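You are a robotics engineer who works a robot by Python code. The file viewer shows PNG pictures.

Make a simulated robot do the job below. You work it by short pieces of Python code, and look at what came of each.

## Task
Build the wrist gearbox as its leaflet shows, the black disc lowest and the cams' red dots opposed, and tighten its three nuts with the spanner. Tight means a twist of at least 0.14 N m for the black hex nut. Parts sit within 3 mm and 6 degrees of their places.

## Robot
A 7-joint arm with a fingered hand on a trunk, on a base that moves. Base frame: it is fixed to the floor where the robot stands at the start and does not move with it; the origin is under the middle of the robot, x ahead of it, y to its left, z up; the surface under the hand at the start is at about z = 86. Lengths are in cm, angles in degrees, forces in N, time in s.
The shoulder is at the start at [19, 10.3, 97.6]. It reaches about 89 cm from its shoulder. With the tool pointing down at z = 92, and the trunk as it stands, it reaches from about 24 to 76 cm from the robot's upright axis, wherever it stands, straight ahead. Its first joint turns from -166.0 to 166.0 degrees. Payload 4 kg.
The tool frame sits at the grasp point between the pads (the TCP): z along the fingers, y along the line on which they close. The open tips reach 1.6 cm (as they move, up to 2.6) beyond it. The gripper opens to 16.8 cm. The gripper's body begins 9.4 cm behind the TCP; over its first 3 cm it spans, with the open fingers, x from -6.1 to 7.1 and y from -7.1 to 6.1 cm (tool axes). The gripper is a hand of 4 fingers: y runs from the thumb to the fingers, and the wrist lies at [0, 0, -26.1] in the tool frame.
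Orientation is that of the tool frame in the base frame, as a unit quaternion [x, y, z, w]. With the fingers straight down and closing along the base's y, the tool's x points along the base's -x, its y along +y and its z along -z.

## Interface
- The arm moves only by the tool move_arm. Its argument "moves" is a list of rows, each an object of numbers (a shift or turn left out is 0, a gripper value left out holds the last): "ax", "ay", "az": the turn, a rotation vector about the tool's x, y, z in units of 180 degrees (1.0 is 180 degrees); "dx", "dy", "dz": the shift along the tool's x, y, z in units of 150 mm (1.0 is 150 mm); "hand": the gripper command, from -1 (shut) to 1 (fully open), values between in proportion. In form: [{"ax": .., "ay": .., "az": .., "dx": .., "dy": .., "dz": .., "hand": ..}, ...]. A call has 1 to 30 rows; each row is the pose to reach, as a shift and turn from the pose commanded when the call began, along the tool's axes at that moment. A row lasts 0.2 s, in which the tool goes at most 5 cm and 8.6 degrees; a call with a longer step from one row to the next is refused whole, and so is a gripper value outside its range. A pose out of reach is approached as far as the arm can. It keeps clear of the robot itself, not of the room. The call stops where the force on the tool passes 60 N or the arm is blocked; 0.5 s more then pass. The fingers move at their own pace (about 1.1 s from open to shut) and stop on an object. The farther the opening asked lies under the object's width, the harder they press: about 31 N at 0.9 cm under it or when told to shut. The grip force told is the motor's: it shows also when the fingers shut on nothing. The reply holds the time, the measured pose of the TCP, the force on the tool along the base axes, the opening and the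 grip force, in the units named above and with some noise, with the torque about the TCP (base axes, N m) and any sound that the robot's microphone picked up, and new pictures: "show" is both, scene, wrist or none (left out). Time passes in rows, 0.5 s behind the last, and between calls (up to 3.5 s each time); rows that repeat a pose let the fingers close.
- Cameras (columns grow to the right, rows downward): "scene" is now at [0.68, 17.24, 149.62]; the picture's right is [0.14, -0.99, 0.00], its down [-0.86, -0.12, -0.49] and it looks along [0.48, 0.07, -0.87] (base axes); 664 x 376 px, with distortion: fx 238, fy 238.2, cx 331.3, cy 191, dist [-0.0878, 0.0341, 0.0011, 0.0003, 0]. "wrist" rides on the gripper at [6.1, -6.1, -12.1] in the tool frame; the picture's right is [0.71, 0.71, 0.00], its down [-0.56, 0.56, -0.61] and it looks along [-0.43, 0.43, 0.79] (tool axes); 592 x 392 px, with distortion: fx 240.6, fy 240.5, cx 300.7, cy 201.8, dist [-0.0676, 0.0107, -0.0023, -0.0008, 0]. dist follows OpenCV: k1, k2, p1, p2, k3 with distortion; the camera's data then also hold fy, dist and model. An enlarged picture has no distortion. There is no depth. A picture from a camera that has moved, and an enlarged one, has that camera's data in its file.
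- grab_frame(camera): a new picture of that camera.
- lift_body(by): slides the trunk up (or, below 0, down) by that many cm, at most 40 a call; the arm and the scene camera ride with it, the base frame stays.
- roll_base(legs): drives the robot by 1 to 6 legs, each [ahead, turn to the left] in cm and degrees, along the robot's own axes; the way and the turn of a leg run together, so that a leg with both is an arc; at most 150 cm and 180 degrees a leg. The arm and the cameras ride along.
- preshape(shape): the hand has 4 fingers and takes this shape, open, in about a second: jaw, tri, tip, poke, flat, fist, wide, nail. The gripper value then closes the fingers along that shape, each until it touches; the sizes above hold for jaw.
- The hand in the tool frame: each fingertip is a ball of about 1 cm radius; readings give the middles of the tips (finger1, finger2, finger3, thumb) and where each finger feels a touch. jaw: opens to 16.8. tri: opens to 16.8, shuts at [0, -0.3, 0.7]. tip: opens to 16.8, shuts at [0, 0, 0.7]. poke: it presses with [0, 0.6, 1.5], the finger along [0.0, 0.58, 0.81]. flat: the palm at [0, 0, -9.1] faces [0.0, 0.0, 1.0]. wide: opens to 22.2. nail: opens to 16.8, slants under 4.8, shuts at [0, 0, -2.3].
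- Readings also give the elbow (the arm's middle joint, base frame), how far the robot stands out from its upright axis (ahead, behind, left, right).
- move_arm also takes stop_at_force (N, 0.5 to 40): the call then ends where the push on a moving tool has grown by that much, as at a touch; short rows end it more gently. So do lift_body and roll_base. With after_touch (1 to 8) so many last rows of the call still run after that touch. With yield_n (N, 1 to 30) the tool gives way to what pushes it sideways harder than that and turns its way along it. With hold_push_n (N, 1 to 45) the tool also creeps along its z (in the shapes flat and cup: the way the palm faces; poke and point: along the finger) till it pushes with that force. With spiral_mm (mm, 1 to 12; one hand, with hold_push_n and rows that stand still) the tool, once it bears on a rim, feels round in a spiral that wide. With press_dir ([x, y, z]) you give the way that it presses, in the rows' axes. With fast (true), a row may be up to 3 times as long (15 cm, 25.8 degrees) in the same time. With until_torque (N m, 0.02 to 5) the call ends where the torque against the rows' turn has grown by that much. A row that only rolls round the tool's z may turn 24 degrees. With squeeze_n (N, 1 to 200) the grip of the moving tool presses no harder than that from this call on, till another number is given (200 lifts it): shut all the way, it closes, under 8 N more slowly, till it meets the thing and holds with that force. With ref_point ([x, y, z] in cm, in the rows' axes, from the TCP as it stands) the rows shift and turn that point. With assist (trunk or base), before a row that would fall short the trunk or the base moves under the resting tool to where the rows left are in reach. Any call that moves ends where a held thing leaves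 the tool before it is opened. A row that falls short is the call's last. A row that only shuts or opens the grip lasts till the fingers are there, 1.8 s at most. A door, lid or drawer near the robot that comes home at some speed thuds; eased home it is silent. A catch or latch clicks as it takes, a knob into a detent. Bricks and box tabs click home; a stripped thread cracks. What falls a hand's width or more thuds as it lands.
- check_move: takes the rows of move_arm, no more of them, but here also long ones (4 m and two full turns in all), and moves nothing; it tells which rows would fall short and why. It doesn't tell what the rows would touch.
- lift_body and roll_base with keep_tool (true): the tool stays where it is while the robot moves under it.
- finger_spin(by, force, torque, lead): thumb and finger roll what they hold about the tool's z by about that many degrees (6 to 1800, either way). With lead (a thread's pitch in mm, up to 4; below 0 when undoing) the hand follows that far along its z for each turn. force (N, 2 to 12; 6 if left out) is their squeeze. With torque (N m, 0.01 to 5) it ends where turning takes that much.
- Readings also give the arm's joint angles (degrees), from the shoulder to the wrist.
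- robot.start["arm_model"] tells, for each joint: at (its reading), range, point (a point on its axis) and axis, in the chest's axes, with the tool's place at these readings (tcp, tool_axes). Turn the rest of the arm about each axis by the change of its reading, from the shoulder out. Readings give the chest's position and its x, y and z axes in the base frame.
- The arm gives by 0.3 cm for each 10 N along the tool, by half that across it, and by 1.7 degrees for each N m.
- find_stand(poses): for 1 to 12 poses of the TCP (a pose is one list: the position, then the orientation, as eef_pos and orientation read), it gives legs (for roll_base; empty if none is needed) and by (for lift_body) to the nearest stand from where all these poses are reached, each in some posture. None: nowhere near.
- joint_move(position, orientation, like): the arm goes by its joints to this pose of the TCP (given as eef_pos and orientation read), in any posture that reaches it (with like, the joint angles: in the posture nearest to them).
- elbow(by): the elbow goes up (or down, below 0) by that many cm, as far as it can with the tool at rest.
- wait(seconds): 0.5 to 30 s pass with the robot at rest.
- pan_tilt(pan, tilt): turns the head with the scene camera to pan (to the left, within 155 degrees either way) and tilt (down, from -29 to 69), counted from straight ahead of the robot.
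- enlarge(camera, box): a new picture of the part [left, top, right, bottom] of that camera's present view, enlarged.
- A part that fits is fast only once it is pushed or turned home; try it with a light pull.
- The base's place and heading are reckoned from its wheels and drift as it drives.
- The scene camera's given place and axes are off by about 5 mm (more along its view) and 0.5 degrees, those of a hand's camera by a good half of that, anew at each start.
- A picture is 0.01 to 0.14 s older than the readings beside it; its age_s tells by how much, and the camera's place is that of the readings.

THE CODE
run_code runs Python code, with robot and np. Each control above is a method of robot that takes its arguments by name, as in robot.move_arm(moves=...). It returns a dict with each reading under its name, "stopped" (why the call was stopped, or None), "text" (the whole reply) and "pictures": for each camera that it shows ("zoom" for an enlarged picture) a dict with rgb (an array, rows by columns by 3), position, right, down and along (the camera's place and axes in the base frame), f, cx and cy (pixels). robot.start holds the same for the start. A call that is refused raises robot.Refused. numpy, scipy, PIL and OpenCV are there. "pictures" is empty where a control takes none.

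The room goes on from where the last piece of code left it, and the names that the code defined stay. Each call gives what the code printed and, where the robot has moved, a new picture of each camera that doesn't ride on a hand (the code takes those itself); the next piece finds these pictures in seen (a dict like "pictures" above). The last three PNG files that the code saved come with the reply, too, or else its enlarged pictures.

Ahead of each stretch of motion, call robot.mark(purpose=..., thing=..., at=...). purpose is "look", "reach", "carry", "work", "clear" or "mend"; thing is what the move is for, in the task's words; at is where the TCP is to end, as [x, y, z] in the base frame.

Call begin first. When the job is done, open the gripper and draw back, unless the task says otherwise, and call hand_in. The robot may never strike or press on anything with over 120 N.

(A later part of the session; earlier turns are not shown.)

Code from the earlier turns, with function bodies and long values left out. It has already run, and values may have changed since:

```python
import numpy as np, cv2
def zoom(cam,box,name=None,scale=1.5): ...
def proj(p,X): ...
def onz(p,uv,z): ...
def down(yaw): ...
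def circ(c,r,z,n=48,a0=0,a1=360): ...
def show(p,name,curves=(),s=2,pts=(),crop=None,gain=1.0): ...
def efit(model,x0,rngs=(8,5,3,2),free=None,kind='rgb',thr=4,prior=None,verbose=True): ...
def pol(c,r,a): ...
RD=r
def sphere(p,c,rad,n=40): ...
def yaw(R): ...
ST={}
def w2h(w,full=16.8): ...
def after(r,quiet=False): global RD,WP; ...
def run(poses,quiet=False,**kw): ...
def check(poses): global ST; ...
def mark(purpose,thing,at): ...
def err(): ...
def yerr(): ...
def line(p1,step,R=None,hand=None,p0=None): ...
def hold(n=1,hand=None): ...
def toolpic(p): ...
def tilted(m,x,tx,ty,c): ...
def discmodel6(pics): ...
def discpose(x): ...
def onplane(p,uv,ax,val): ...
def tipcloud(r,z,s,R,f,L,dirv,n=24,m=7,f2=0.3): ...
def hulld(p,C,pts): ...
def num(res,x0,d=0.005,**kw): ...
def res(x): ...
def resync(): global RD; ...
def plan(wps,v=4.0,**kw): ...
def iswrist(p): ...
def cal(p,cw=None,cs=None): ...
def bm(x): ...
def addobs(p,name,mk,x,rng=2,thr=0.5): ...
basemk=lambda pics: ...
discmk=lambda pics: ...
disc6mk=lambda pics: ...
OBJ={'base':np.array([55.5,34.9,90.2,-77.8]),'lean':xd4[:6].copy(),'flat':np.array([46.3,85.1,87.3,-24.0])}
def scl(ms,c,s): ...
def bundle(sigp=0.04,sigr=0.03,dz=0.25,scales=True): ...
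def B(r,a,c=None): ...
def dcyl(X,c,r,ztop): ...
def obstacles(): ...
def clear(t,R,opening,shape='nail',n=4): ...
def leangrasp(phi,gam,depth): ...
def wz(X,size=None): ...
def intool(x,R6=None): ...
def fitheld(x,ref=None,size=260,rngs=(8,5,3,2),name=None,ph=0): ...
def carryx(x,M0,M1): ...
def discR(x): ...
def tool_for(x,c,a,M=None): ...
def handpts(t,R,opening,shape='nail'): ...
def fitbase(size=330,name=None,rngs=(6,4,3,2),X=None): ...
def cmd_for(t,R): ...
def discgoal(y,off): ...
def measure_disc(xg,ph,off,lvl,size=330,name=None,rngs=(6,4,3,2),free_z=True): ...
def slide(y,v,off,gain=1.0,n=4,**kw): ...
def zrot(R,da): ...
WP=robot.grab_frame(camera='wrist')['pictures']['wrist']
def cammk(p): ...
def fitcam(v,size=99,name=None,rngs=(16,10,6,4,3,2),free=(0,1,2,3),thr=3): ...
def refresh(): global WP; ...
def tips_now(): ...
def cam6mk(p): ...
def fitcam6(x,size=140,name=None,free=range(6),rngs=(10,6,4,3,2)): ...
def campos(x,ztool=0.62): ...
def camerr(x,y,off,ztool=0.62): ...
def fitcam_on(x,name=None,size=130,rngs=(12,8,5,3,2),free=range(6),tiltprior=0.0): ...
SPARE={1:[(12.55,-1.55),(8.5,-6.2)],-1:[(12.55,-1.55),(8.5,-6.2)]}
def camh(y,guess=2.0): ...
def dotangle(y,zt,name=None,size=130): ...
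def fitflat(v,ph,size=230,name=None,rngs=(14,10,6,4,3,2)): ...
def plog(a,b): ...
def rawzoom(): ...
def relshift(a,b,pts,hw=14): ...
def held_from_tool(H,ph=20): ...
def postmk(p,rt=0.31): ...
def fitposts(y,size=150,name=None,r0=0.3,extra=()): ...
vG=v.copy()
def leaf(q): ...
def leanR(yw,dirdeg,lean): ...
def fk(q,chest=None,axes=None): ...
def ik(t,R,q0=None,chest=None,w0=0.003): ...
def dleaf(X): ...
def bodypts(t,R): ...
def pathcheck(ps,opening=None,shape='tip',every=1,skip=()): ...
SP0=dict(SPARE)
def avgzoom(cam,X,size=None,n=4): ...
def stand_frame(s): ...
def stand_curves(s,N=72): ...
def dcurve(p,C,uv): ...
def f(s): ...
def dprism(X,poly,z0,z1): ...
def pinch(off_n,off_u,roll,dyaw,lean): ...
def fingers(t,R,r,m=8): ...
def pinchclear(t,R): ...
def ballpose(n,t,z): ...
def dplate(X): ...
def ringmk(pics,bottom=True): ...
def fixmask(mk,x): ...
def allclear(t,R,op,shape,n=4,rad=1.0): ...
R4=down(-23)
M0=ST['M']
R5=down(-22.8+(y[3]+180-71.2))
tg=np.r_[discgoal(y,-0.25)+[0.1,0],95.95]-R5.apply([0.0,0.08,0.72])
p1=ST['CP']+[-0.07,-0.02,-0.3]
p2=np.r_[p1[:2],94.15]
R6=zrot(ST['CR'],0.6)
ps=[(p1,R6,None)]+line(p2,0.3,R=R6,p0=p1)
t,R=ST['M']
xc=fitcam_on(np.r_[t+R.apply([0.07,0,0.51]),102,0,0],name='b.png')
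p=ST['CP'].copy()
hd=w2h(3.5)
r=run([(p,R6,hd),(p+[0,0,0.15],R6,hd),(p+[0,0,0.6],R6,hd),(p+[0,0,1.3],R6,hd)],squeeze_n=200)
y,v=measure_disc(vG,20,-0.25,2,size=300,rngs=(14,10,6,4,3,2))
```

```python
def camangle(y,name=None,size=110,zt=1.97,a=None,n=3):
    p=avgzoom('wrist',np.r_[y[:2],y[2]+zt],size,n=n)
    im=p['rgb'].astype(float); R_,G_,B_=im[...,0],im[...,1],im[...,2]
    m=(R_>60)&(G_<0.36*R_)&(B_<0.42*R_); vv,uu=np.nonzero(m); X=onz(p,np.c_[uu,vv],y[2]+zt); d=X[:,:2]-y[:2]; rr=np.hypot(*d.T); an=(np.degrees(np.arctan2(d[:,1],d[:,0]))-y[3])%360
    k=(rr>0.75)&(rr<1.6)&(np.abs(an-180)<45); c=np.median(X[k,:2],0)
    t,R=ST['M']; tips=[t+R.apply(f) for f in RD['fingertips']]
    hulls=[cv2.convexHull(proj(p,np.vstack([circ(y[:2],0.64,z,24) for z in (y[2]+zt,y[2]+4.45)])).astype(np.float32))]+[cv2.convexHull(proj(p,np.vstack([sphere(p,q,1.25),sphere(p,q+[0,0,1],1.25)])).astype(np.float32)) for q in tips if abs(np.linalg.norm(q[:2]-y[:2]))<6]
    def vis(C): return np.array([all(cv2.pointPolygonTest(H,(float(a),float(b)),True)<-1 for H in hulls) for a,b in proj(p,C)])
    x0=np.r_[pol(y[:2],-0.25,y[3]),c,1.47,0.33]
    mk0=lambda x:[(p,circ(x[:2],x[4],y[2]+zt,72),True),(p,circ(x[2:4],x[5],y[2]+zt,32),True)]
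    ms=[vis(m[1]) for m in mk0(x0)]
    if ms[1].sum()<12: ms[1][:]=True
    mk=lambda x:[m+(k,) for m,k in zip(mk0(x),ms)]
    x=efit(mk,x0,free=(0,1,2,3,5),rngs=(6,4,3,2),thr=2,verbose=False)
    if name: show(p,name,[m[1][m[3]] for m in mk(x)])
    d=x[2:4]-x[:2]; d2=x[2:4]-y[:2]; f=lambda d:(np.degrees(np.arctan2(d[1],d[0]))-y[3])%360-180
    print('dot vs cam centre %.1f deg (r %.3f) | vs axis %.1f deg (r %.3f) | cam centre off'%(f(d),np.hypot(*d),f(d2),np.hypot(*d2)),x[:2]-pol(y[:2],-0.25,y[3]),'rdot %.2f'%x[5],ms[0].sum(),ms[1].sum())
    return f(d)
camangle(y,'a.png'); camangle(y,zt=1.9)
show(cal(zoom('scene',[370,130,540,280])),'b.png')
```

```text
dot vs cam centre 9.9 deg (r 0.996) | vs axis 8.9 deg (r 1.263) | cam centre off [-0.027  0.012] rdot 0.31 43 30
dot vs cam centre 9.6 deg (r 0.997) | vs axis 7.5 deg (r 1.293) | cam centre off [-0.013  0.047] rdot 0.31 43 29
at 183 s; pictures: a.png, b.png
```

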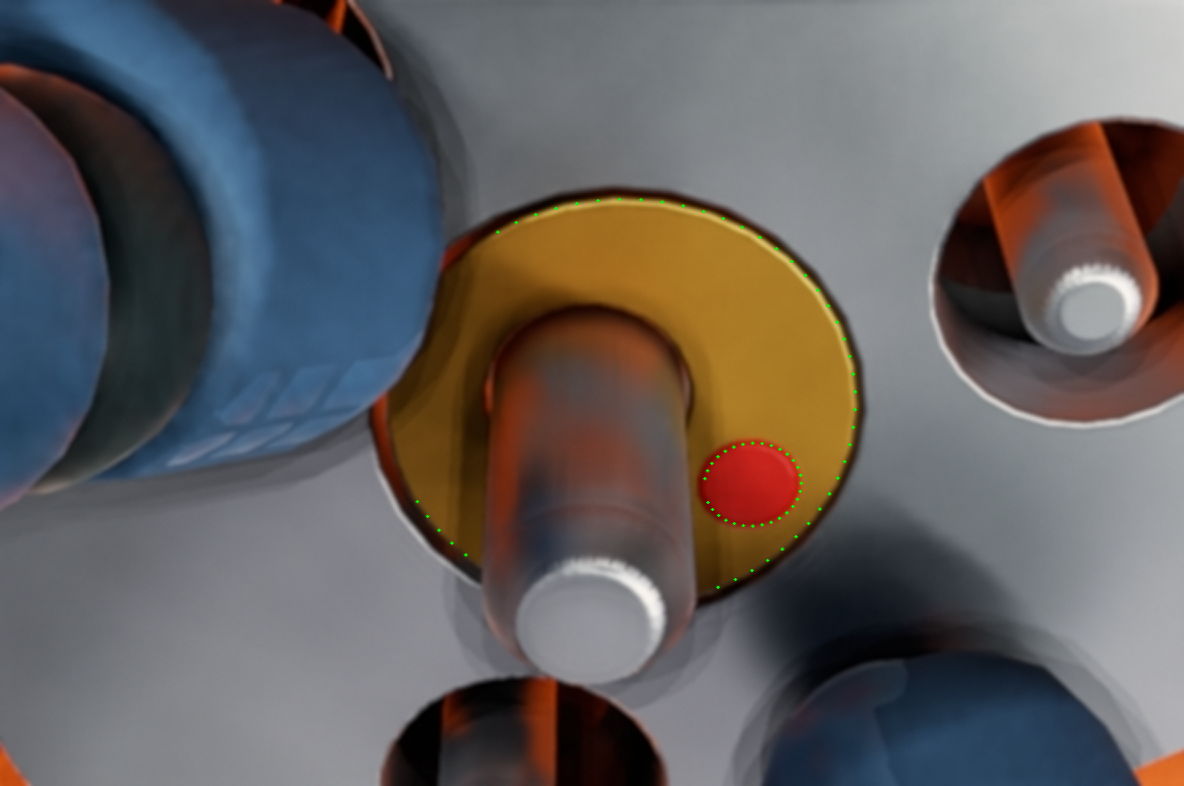

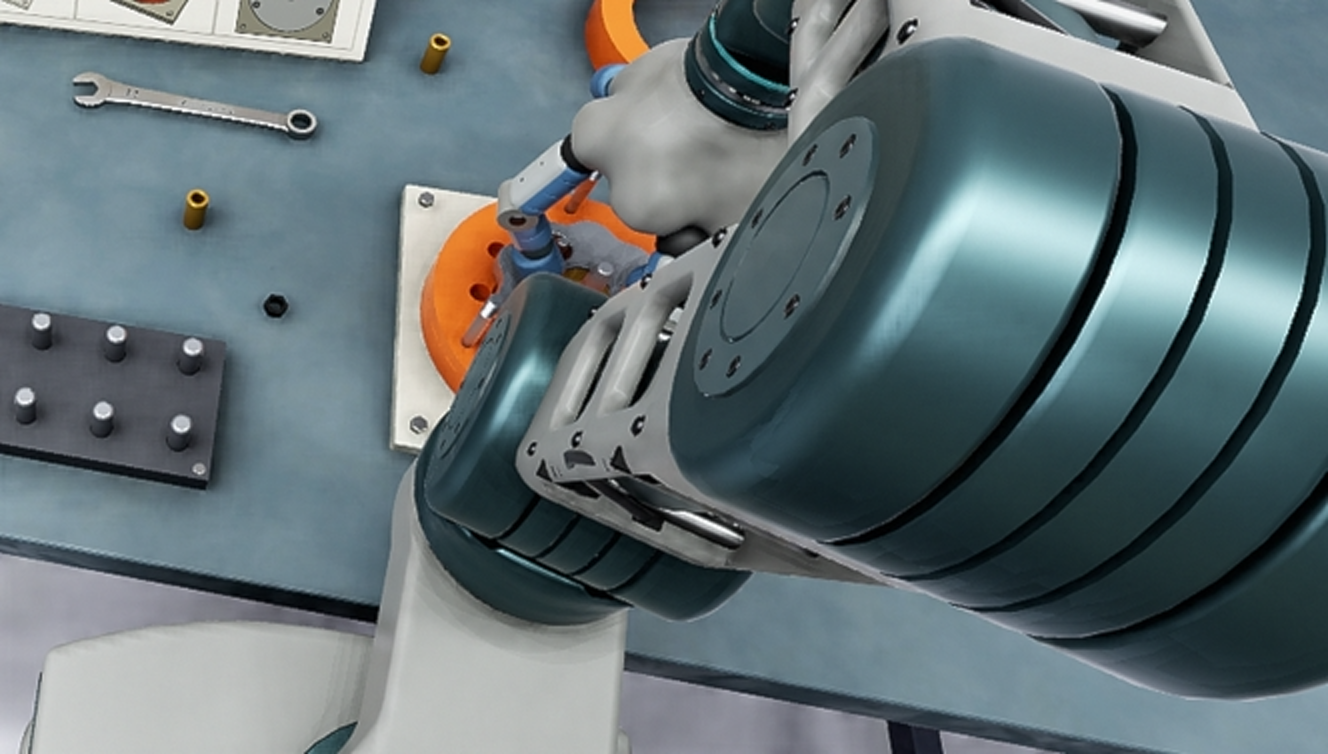

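```python
SPARE.update(SP0); y=OBJ['base']; R7=down(-44); TH=np.array([0,-9.35,0.7]); ax=np.array(RD['chest axes'])
def stylus(r,phi,z,y=None,R=None):
    y=OBJ['base'] if y is None else y; R=R or R7
    return np.r_[pol(y[:2],r,y[3]+phi),z]-R.apply(TH)
hov=stylus(1.95,214,97.6); print(hov)
p0=ST['CP'].copy()
ps=plan([(p0+[0.9,0.15,1.0],None,None,1.0),(p0+[1.8,0.6,4.2],None,None),(hov+4.65*ax[0],R7,1.0)],v=2.6,w=8,blend=0.9,acc=1.0)
pathcheck(ps); check(ps)
mark('mend','second cam',stylus(1.55,214,92.9))
r=run(ps)
if not r['stopped']:
    r=robot.roll_base(legs=[[-4.5,0]]); after(r); resync(); print(r['robot x, y, heading'],RD['fingertips'])
    y,v=measure_disc(vG,20,-0.25,2,size=300,rngs=(14,10,6,4,3,2),name='a.png')
    show(WP,'b.png')
```

```text
[60.854 43.462 98.3  ]
[('post0', (0.5, 0)), ('shaft', (1.28, 0)), ('post1', (1.62, 0)), ('post2', (2.61, 0)), ('stud2', (2.89, 0)), ('base', (3.08, 0))]
11 rows: every row is in reach
t 186.1 stop: None | tcp [65.451 44.712 98.297] yaw -44.00 tilt [ 0.313 -0.085] err [ 0.103  0.055 -0.003] trunk [-53.9, 5.1]
    {'ft_force': [-0.3, 0.2, -0.4], 'ft_torque': [0.0, -0.03, 0.01], 'grip_width': 16.44, 'finger_force': 0.1, 'joint angles': [-8.6, 18.7, -7.2, 119.6, 0.3, 67.4, -41.5], "joints allow a turn about the tool's z of": [220.0, -150.0], 'stops so far': '3, the hardest at 103 N'}
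t 187.1 stop: None | tcp [60.943 43.583 98.253] yaw -43.87 tilt [ 0.087 -0.131] err [-4.405 -1.075 -0.047] trunk [-53.9, 5.1]
    {'ft_force': [-0.4, -0.5, 0.7], 'ft_torque': [0.03, 0.0, -0.01], 'grip_width': 16.58, 'finger_force': 0.0, 'joint angles': [-8.6, 18.7, -7.0, 119.5, 0.3, 67.5, -41.7], 'stops so far': '3, the hardest at 103 N'}
   resync cmd [60.929 43.676 98.235] yaw -43.87 tilt [ 0.067 -0.124] meas-cmd [ 0.014 -0.094  0.018]
[12.23, 32.88, 14.9] [[12.44, -0.03, -1.35], [0.06, 9.38, 0.57], [-12.43, -0.07, -1.32], [-0.02, -9.31, 0.55]]
base [ 55.836  35.412  90.018 -77.851] disc [ 55.795  35.63   91.97  -77.654] | off goal [ 0.011 -0.027] |e| 0.029 ang 0.20 h 1.952
at 187 s; pictures: scene, a.png, b.png
```

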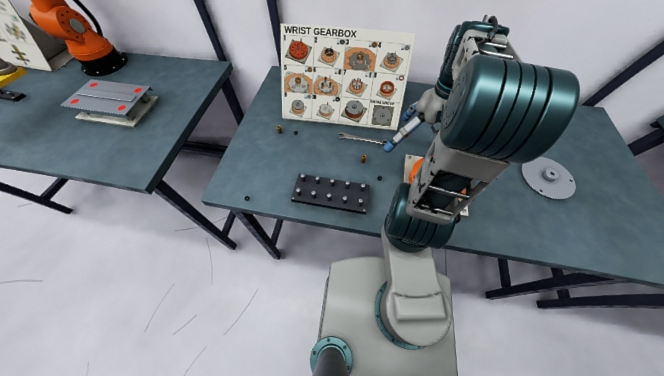

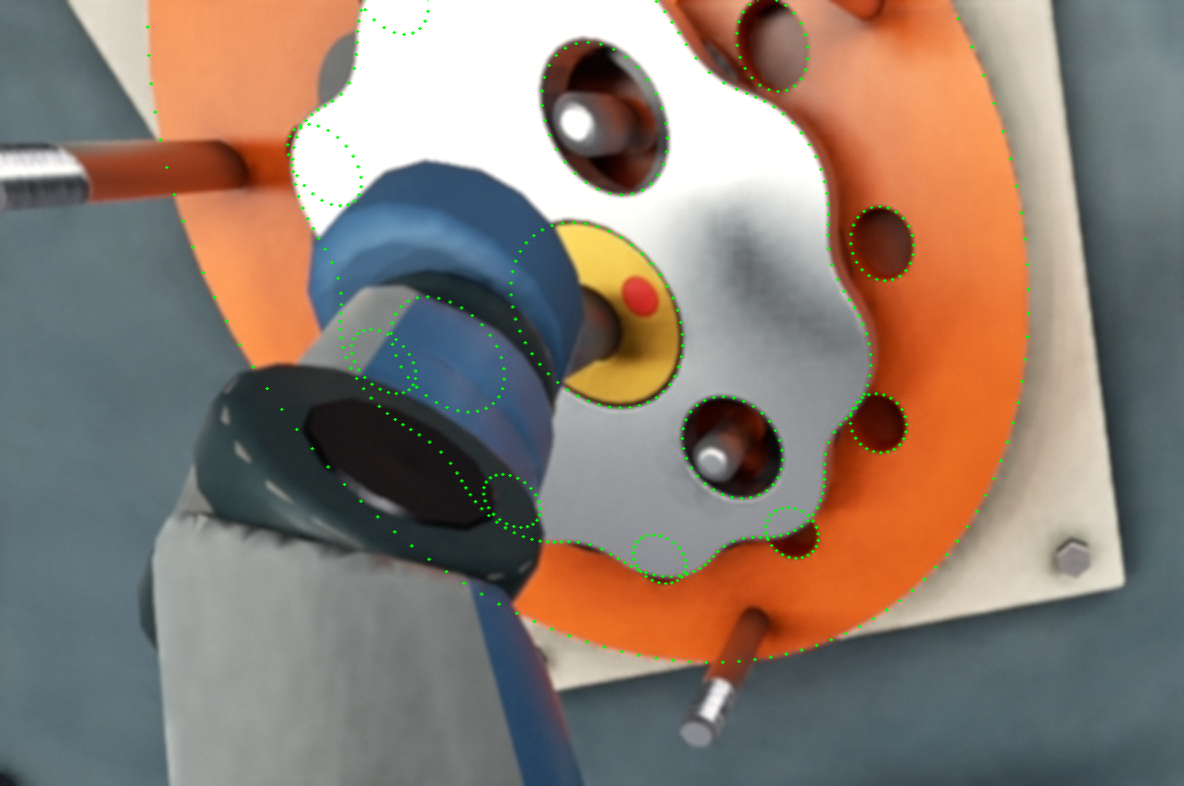

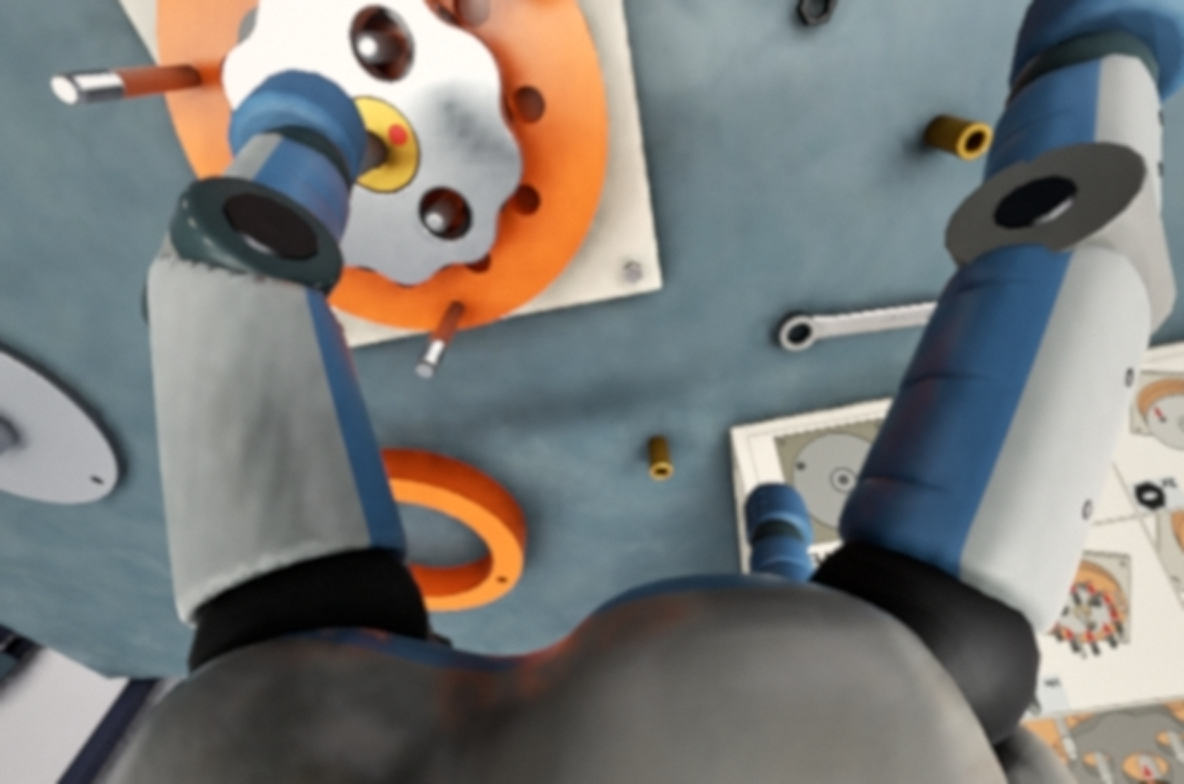

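```python
OBJ['base']=y.copy(); camangle(y,'a.png',size=110)
TH=np.array([0,-9.33,0.62])
p=cmd_for(stylus(1.8,214,93.5),R7)[0]
ps=plan([(p,R7,None)],v=1.3,acc=0.6); pathcheck(ps,opening=15.8)
r=run(ps)
def stylus_now():
    global y,v
    y,v=measure_disc(vG,20,-0.25,2,size=330,rngs=(14,10,6,4,3,2)); OBJ['base']=y.copy()
    t,R=ST['M']; b=t+R.apply(TH); d=b[:2]-y[:2]; print('thumb r %.2f phi %.1f above disc %.2f'%(np.hypot(*d),(np.degrees(np.arctan2(d[1],d[0]))-y[3])%360,b[2]-0.98-v[2]),RD['fingertips'][3],RD.get('touch'))
    return b
b=stylus_now(); p=wz(b,size=150); show(p,'b.png',[sphere(p,b,0.98)])
```

```text
dot vs cam centre 9.8 deg (r 0.956) | vs axis 9.6 deg (r 1.201) | cam centre off [-0.036 -0.015] rdot 0.34 44 32
[('shaft', (0.08, 4)), ('post2', (0.43, 4)), ('post1', (2.26, 4)), ('base', (2.42, 4)), ('post0', (3.3, 4)), ('stud1', (3.66, 2))]
t 188.4 stop: None | tcp [61.039 43.346 93.936] yaw -43.83 tilt [-0.026 -0.098] err [ 0.035 -0.118 -0.166] trunk [-53.9, 5.1]
    {'ft_force': [-0.1, -0.5, -0.6], 'ft_torque': [0.03, -0.04, 0.0], 'grip_width': 16.58, 'finger_force': 0.2, 'joint angles': [-8.3, 18.7, -3.6, 125.0, 0.2, 58.7, -41.9], "joints allow a turn about the tool's z of": [220.0, -150.0], 'stops so far': '3, the hardest at 103 N'}
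base [ 55.933  35.397  89.946 -77.761] disc [ 55.888  35.618  91.916 -77.66 ] | off goal [ 0.008 -0.023] |e| 0.025 ang 0.10 h 1.970
thumb r 1.82 phi 215.8 above disc 0.43 [-0.02, -9.31, 0.55] None
at 188 s; pictures: scene, a.png, b.png
```

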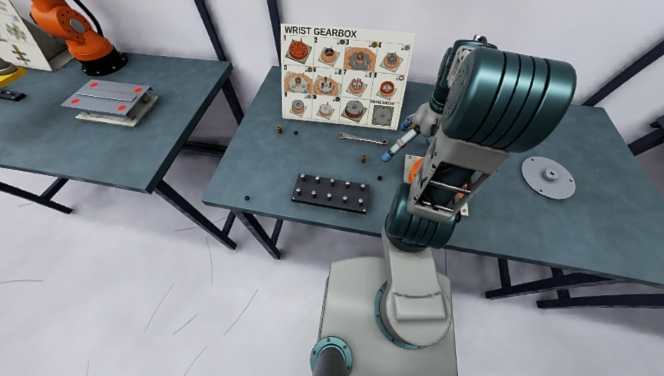

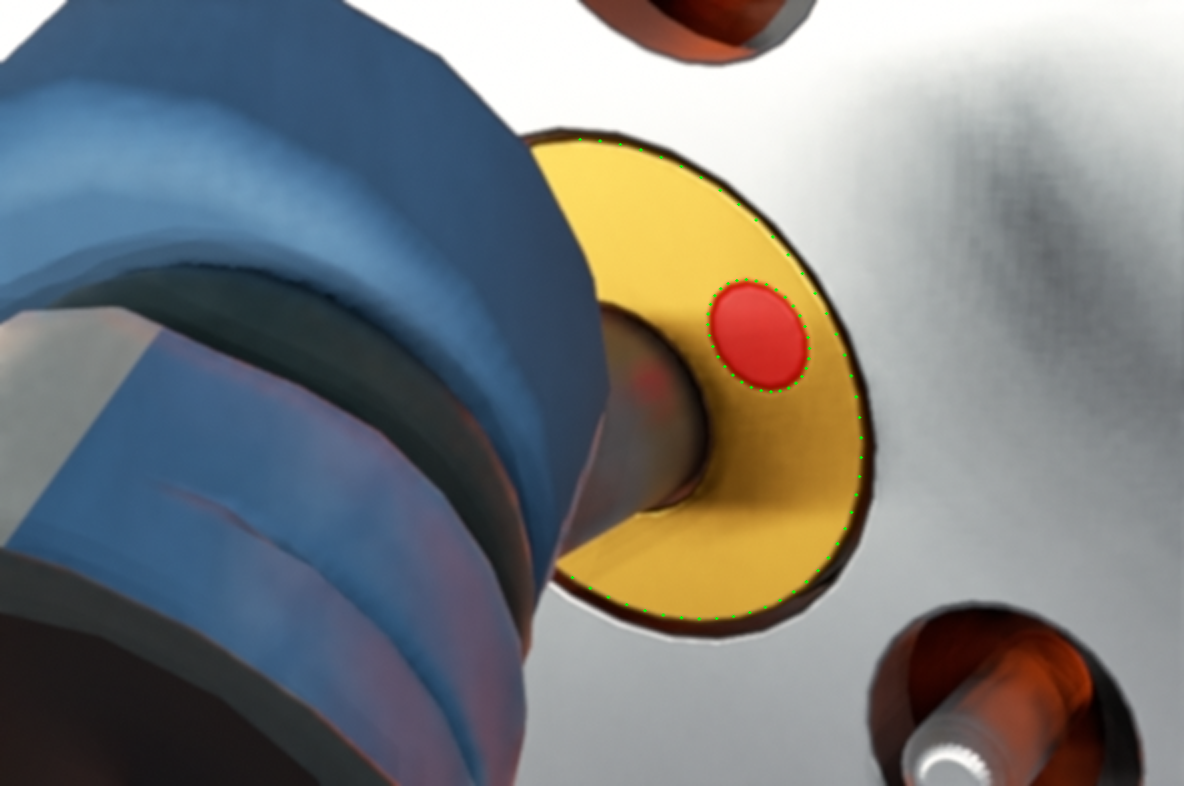

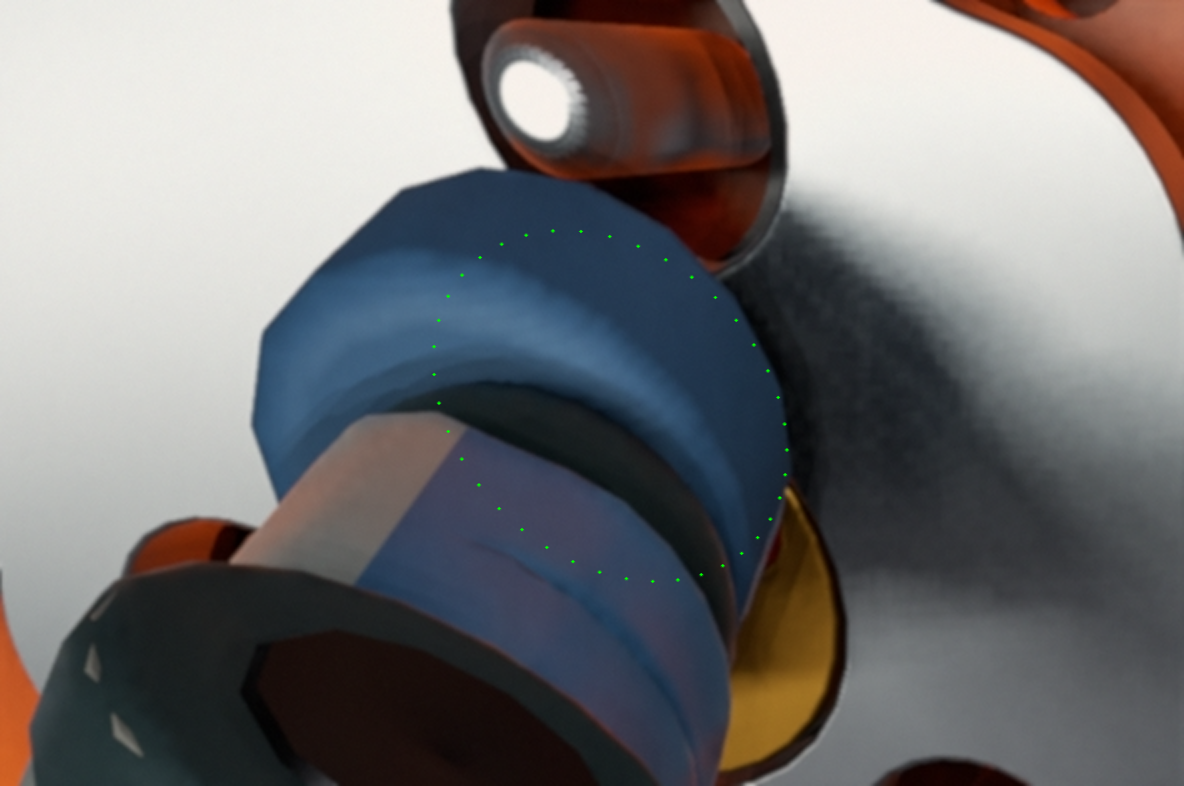

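```python
def to_stylus(r_,phi,dz):
    t,R=ST['M']; b=t+R.apply(TH); g=np.r_[pol(y[:2],r_,y[3]+phi),v[2]+0.98+dz]; return ST['CP']+(g-b)
p1=to_stylus(1.53,213.5,0.2); p2=to_stylus(1.5,212,-0.10)
r=run([(p1,R7,None),((p1+p2)/2,R7,None),(p2,R7,None)])
b=stylus_now(); p=wz(np.r_[y[:2],92],size=110); show(p,'b.png',[circ(pol(y[:2],1.2,y[3]+189.7),0.33,v[2])])
```

```text
t 189.5 stop: None | tcp [61.324 43.192 93.666] yaw -43.99 tilt [ 0.039 -0.091] err [ 0.01  -0.13   0.098] trunk [-53.9, 5.1]
    {'ft_force': [-0.7, 0.8, 0.9], 'ft_torque': [-0.01, 0.01, -0.1], 'grip_width': 16.62, 'finger_force': 0.0, 'touch': [None, None, None, [-0.85, -9.35, 0.56]], 'joint angles': [-8.0, 18.7, -2.7, 124.7, 0.3, 58.0, -42.1], "joints allow a turn about the tool's z of": [220.0, -150.0], 'stops so far': '3, the hardest at 103 N'}
base [ 55.9    35.445  90.011 -77.851] disc [ 55.853  35.664  91.982 -77.718] | off goal [ 0.006 -0.025] |e| 0.026 ang 0.13 h 1.971
thumb r 1.48 phi 213.4 above disc 0.09 [-0.02, -9.31, 0.55] [None, None, None, [-0.85, -9.35, 0.56]]
at 189 s; pictures: scene, b.png
```

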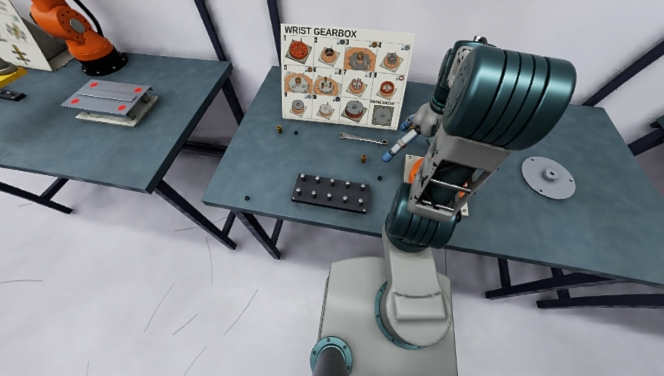

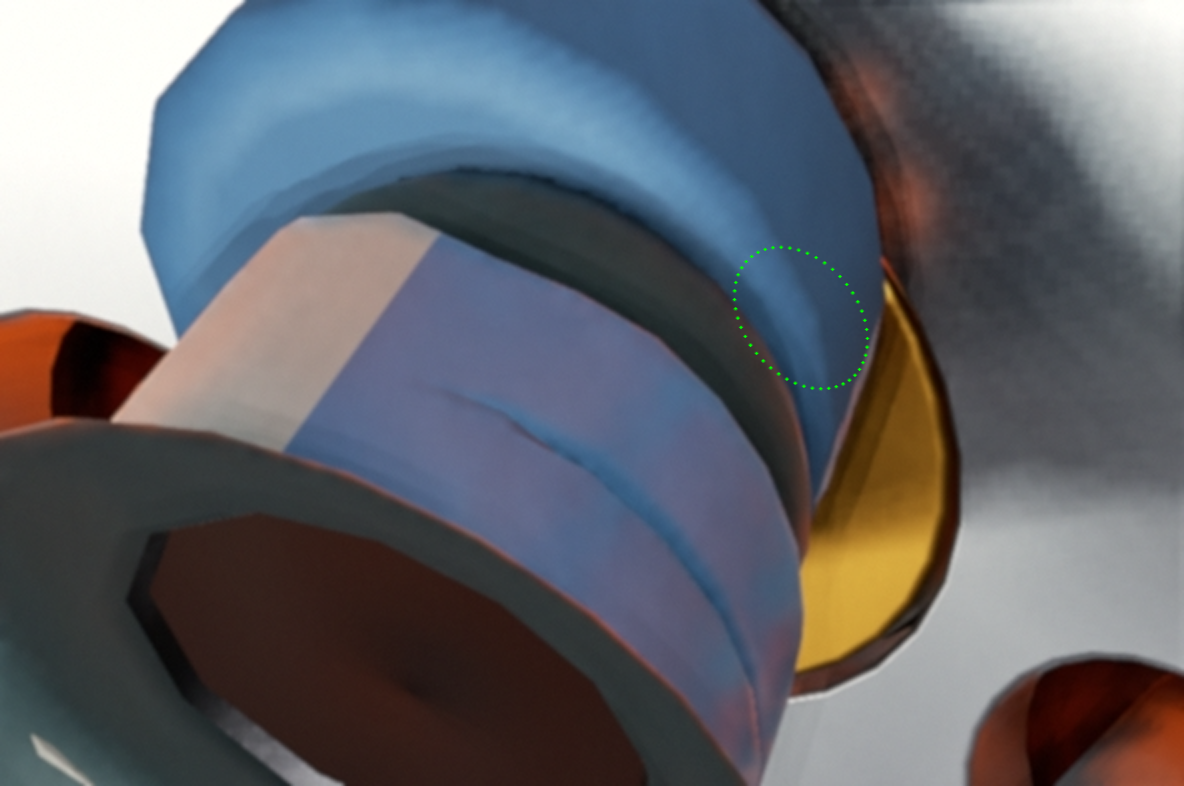

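```python
p2=to_stylus(1.53,212.5,-0.13)
r=run([(p2,R7,None),(p2,R7,None)])
b=stylus_now(); B0=b.copy(); Y0=y.copy(); print('torque tool',ST['M'][1].inv().apply(RD['ft_torque']))
```

```text
t 190.0 stop: None | tcp [61.287 43.196 93.411] yaw -43.95 tilt [ 0.008 -0.246] err [-0.007 -0.18   0.063] trunk [-53.9, 5.1]
    {'ft_force': [1.0, -1.0, 1.0], 'ft_torque': [-0.05, 0.02, 0.06], 'grip_width': 16.73, 'finger_force': 0.1, 'touch': [None, None, None, [-0.01, -9.38, 1.33]], 'joint angles': [-8.1, 18.6, -2.6, 125.0, 0.4, 57.6, -42.0], "joints allow a turn about the tool's z of": [220.0, -150.0], 'stops so far': '3, the hardest at 103 N'}
base [ 55.879  35.36   89.968 -77.797] disc [ 55.834  35.584  91.936 -77.726] | off goal [ 0.008 -0.021] |e| 0.022 ang 0.07 h 1.967
thumb r 1.54 phi 211.5 above disc -0.10 [0.01, -9.41, 0.73] [None, None, None, [-0.01, -9.38, 1.33]]
torque tool [ 0.05 -0.02 -0.06]
at 190 s; pictures: scene, 822_zoom.png
```

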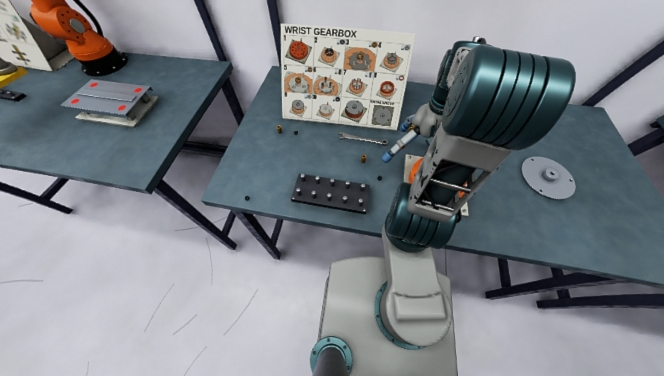

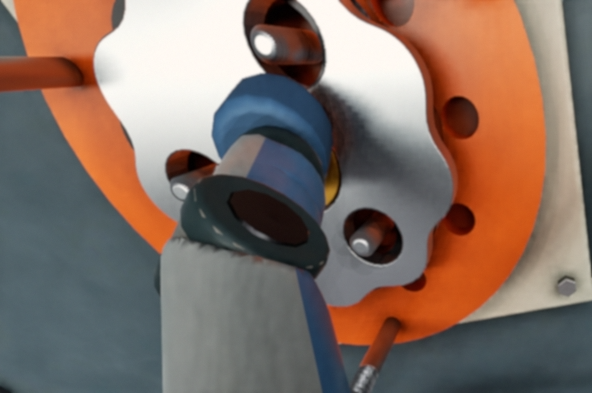

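```python
mark('work','second cam',to_stylus(1.53,201,-0.12))
ps=[(to_stylus(1.53,ph,-0.13),R7,None) for ph in(208,204.5,201)]
r=run(ps)
b=stylus_now(); print('torque tool',ST['M'][1].inv().apply(RD['ft_torque']))
```

```text
t 190.8 stop: None | tcp [61.5   43.513 93.442] yaw -43.80 tilt [-0.116 -0.271] err [-0.024 -0.027  0.127] trunk [-53.9, 5.1]
    {'ft_force': [-0.3, -0.5, 0.1], 'ft_torque': [-0.04, 0.08, 0.0], 'grip_width': 16.73, 'finger_force': 0.0, 'touch': [None, None, None, [0.0, -9.42, 1.57]], 'joint angles': [-8.3, 18.4, -1.9, 124.4, 0.5, 57.7, -41.8], "joints allow a turn about the tool's z of": [220.0, -150.0], 'stops so far': '3, the hardest at 103 N'}
base [ 55.896  35.46   90.046 -77.775] disc [ 55.857  35.676  92.008 -77.621] | off goal [ 0.014 -0.029] |e| 0.032 ang 0.15 h 1.962
thumb r 1.57 phi 200.8 above disc -0.12 [0.03, -9.48, 0.55] [None, None, None, [0.0, -9.42, 1.57]]
torque tool [ 0.084  0.03  -0.   ]
at 191 s; pictures: scene, 826_zoom.png
```

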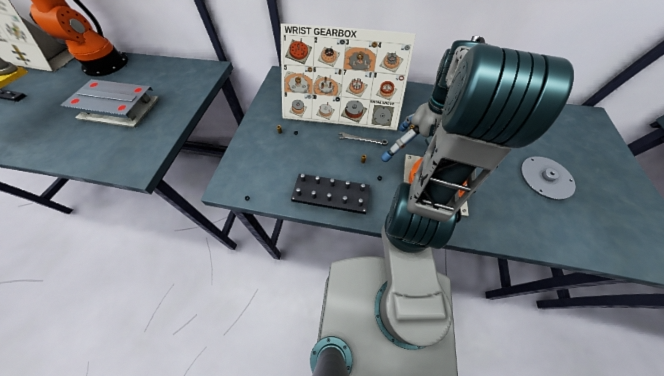

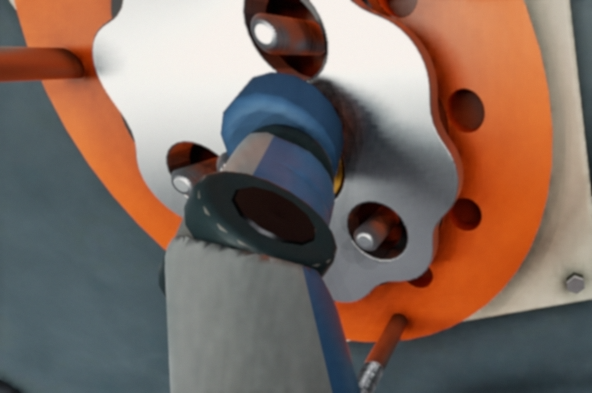

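```python
mark('clear','second cam',to_stylus(1.85,208,2.8))
ps=[(to_stylus(1.6,201,0.35),R7,None),(to_stylus(1.8,204,1.3),R7,None),(to_stylus(1.85,208,2.3),R7,None),(to_stylus(1.85,208,2.8),R7,None)]
r=run(ps)
b=stylus_now(); camangle(y,'a.png',size=110)
```

```text
t 192.0 stop: None | tcp [61.188 43.71  96.396] yaw -43.88 tilt [ 0.111 -0.091] err [0.004 0.074 0.16 ] trunk [-53.9, 5.1]
    {'ft_force': [0.5, 0.4, -0.3], 'ft_torque': [0.01, 0.02, -0.01], 'grip_width': 16.65, 'finger_force': 0.0, 'joint angles': [-8.3, 18.3, -5.2, 121.7, 0.3, 63.5, -41.5], "joints allow a turn about the tool's z of": [220.0, -150.0], 'stops so far': '3, the hardest at 103 N'}
base [ 55.879  35.542  90.096 -77.892] disc [ 55.838  35.758  92.051 -77.687] | off goal [ 0.011 -0.028] |e| 0.030 ang 0.21 h 1.955
thumb r 1.85 phi 206.6 above disc 2.74 [0.02, -9.23, 0.57] None
dot vs cam centre 9.8 deg (r 0.953) | vs axis 9.7 deg (r 1.200) | cam centre off [-0.037 -0.015] rdot 0.34 32 32
at 192 s; pictures: scene, a.png
```

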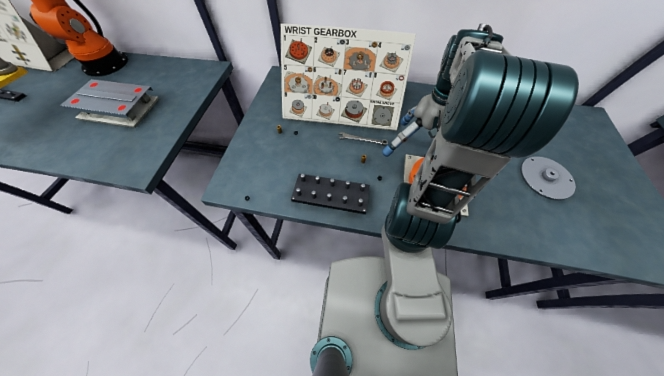

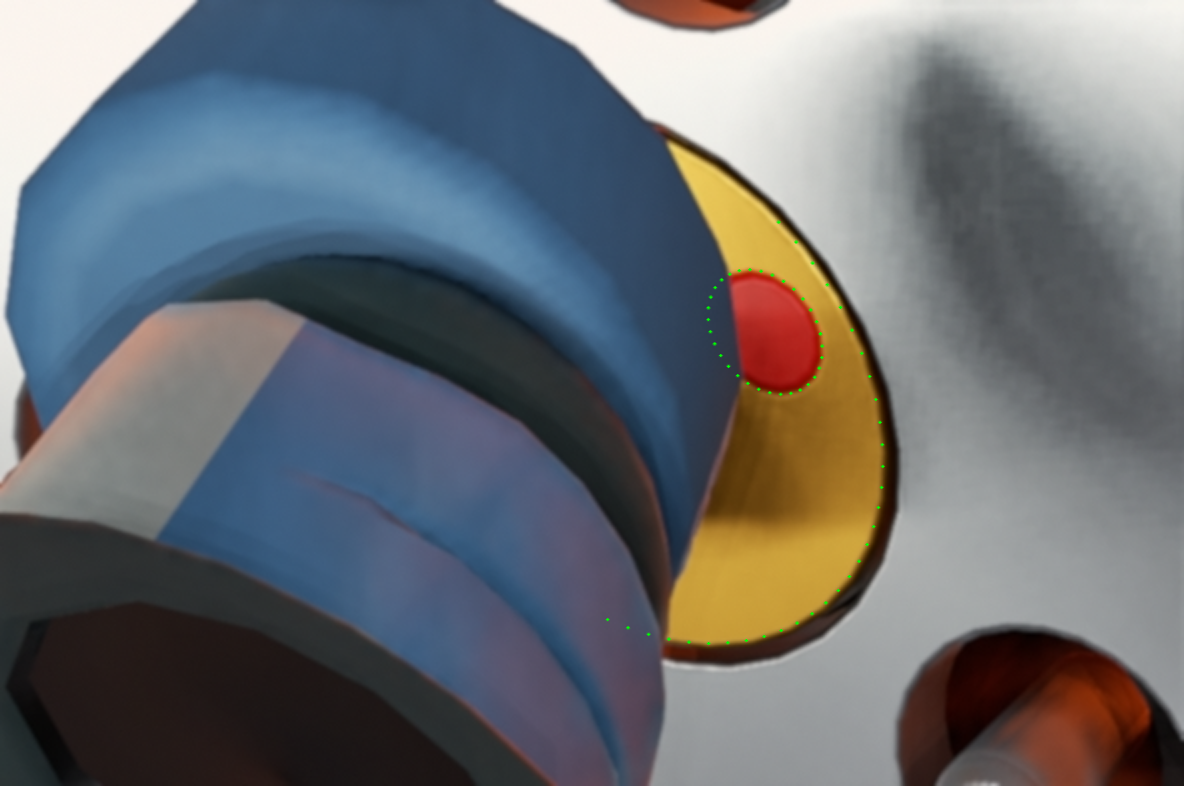

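```python
mark('mend','second cam',to_stylus(1.5,200,-0.2))
ps=[(to_stylus(1.75,205,1.9),R7,None),(to_stylus(1.62,203,0.9),R7,None),(to_stylus(1.53,201.5,0.25),R7,None),(to_stylus(1.5,200.5,-0.1),R7,None),(to_stylus(1.49,200,-0.36),R7,None)]
r=run(ps)
b=stylus_now(); print('torque tool',ST['M'][1].inv().apply(RD['ft_torque']))
```

```text
t 193.2 stop: None | tcp [61.541 43.289 93.292] yaw -43.89 tilt [-0.113 -0.416] err [-0.007 -0.167  0.159] trunk [-53.9, 5.1]
    {'ft_force': [-0.1, 1.5, 3.0], 'ft_torque': [-0.15, 0.17, -0.16], 'grip_width': 16.66, 'finger_force': 0.0, 'touch': [None, None, None, [-0.31, -9.49, 1.13]], 'joint angles': [-7.9, 18.1, -1.8, 124.4, 0.5, 57.5, -41.8], "joints allow a turn about the tool's z of": [220.0, -150.0], 'stops so far': '3, the hardest at 103 N'}
base [ 55.887  35.313  90.002 -77.806] disc [ 55.847  35.542  91.963 -77.627] | off goal [ 0.013 -0.015] |e| 0.020 ang 0.18 h 1.961
thumb r 1.49 phi 201.0 above disc -0.21 [-0.02, -9.44, 0.66] [None, None, None, [-0.31, -9.49, 1.13]]
torque tool [0.227 0.02  0.159]
at 193 s; pictures: scene, 837_zoom.png
```

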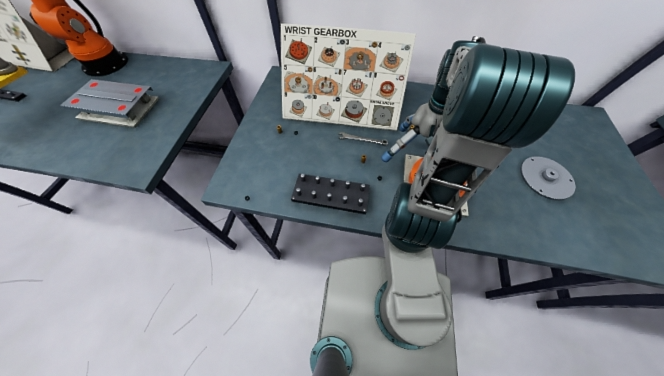

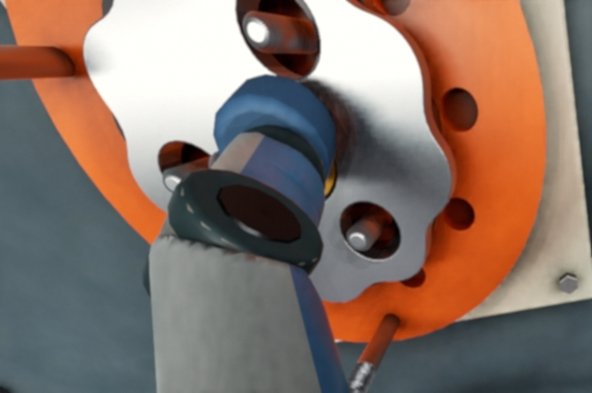

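```python
mark('work','second cam',to_stylus(1.52,189,-0.24))
TH0=TH.copy()
ps=[(to_stylus(1.52,ph,-0.27),R7,None) for ph in(198.5,196,193.5,191,188.7)]
r=run(ps)
b=stylus_now(); print('torque tool',ST['M'][1].inv().apply(RD['ft_torque']))
ph=(np.degrees(np.arctan2(*(b[:2]-y[:2])[::-1]))-y[3])%360
mark('clear','second cam',to_stylus(1.85,206,2.8))
ps=[(to_stylus(1.55,ph,0.15),R7,None),(to_stylus(1.7,ph+1,0.8),R7,None),(to_stylus(1.85,200,1.8),R7,None),(to_stylus(1.85,206,2.8),R7,None)]
r=run(ps)
b=stylus_now(); camangle(y,'a.png',size=110)
```

```text
t 194.4 stop: None | tcp [61.629 43.502 93.382] yaw -44.16 tilt [-0.317 -0.542] err [-0.193 -0.126  0.309] trunk [-53.9, 5.1]
    {'ft_force': [-0.6, -0.2, 2.5], 'ft_torque': [-0.22, 0.2, -0.03], 'grip_width': 16.74, 'finger_force': 0.0, 'touch': [None, None, None, [-0.08, -9.52, 1.32]], 'joint angles': [-8.2, 17.8, -1.0, 123.7, 1.0, 57.7, -41.5], "joints allow a turn about the tool's z of": [220.0, -150.0], 'stops so far': '3, the hardest at 103 N'}
base [ 55.815  35.411  90.149 -77.933] disc [ 55.768  35.627  92.112 -77.84 ] | off goal [ 0.006 -0.028] |e| 0.029 ang 0.09 h 1.963
thumb r 1.55 phi 194.3 above disc -0.23 [0.05, -9.47, 0.61] [None, None, None, [-0.08, -9.52, 1.32]]
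torque tool [ 0.297 -0.009  0.029]
t 195.7 stop: None | tcp [61.317 43.496 96.156] yaw -43.78 tilt [ 0.108 -0.132] err [-0.053 -0.196  0.052] trunk [-53.9, 5.1]
    {'ft_force': [0.0, 0.1, -0.4], 'ft_torque': [0.0, 0.04, -0.03], 'grip_width': 16.69, 'finger_force': 0.1, 'joint angles': [-7.9, 17.9, -5.1, 121.8, 0.3, 63.2, -41.5], "joints allow a turn about the tool's z of": [220.0, -150.0], 'stops so far': '3, the hardest at 103 N'}
base [ 55.952  35.383  89.969 -77.828] disc [ 55.915  35.601  91.92  -77.607] | off goal [ 0.015 -0.027] |e| 0.031 ang 0.22 h 1.951
thumb r 1.75 phi 206.2 above disc 2.64 [0.02, -9.38, 0.61] None
dot vs cam centre 9.5 deg (r 0.949) | vs axis 8.8 deg (r 1.206) | cam centre off [-0.029  0.   ] rdot 0.34 35 15
at 196 s; pictures: scene, a.png
```

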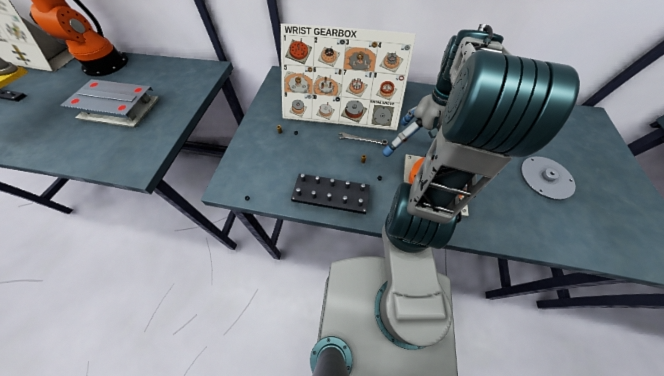

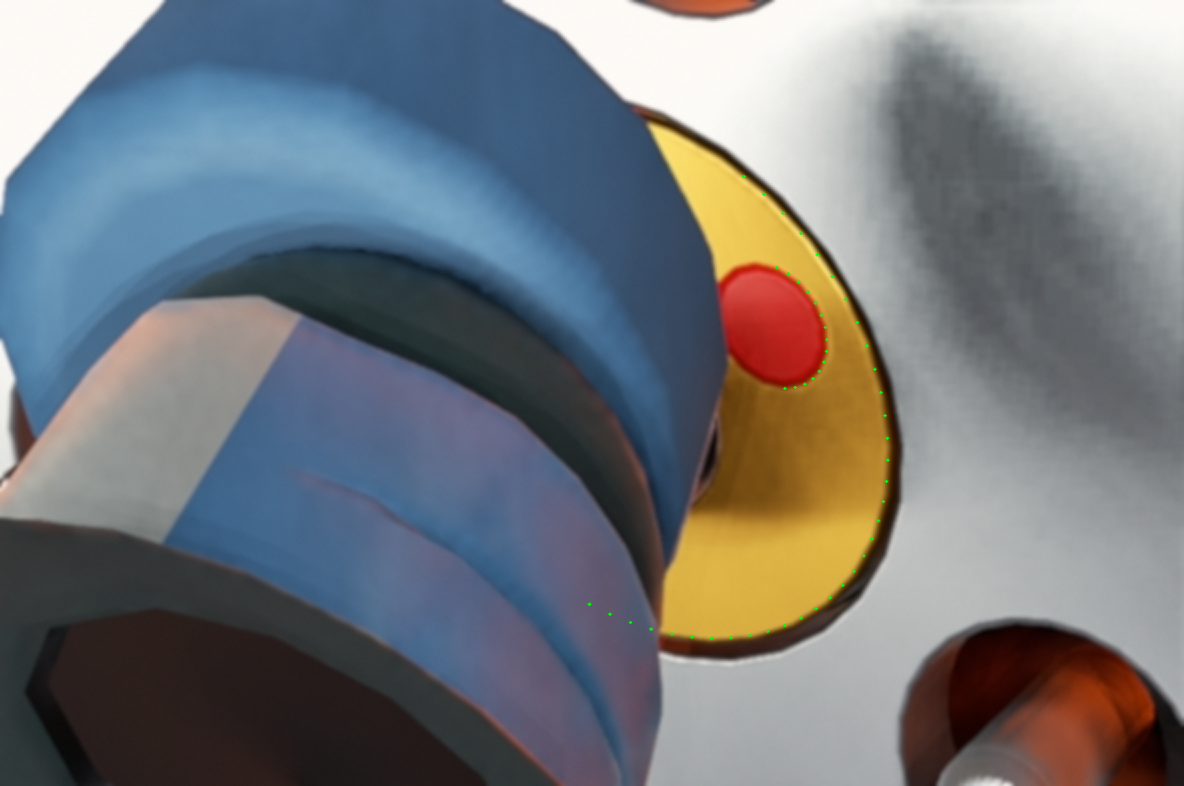

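```python
TH=np.array([0,-9.35,0.62]); Rold=R7
def to_stylus(r_,phi,dz,R=None):
    R=R or R7; t,Rm=ST['M']; g=np.r_[pol(y[:2],r_,y[3]+phi),v[2]+0.98+dz]; return g-R.apply(TH)-err()
R7=down(-12)
ps=[(to_stylus(r_,ph,dz,down(yw)),down(yw),None) for r_,ph,dz,yw in((1.95,198,2.6,-40),(2.0,186,2.4,-32),(2.0,174,2.0,-24),(1.95,165,1.4,-16),(1.85,161,0.8,-12),(1.75,160,0.45,-12))]
mark('mend','second cam',to_stylus(1.55,160,-0.2)); pathcheck(ps,opening=15.8); check(ps)
r=run(ps)
b=stylus_now(); camangle(y,'a.png',size=130)
```

```text
[('shaft', (0.15, 5)), ('post1', (0.62, 5)), ('post2', (1.9, 5)), ('base', (2.24, 5)), ('post0', (3.45, 5)), ('stud1', (3.64, 0))]
6 rows: every row is in reach
t 197.3 stop: None | tcp [58.094 46.259 94.065] yaw -12.02 tilt [0.079 0.302] err [-0.094 -0.2    0.147] trunk [-53.9, 5.1]
    {'ft_force': [-0.1, 0.0, -0.6], 'ft_torque': [0.0, 0.02, 0.0], 'grip_width': 16.69, 'finger_force': 0.0, 'joint angles': [-6.9, 9.9, -9.2, 130.5, -0.3, 58.6, -65.8], "joints allow a turn about the tool's z of": [250.0, -120.0], 'stops so far': '3, the hardest at 103 N'}
base [ 55.843  35.412  89.995 -77.807] disc [ 55.803  35.639  91.97  -77.853] | off goal [ 0.013 -0.017] |e| 0.021 ang -0.05 h 1.974
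thumb r 1.73 phi 157.7 above disc 0.44 [0.02, -9.38, 0.61] None
dot vs cam centre 9.5 deg (r 0.948) | vs axis 8.9 deg (r 1.197) | cam centre off [-0.027 -0.007] rdot 0.34 32 16
at 197 s; pictures: scene, a.png
```

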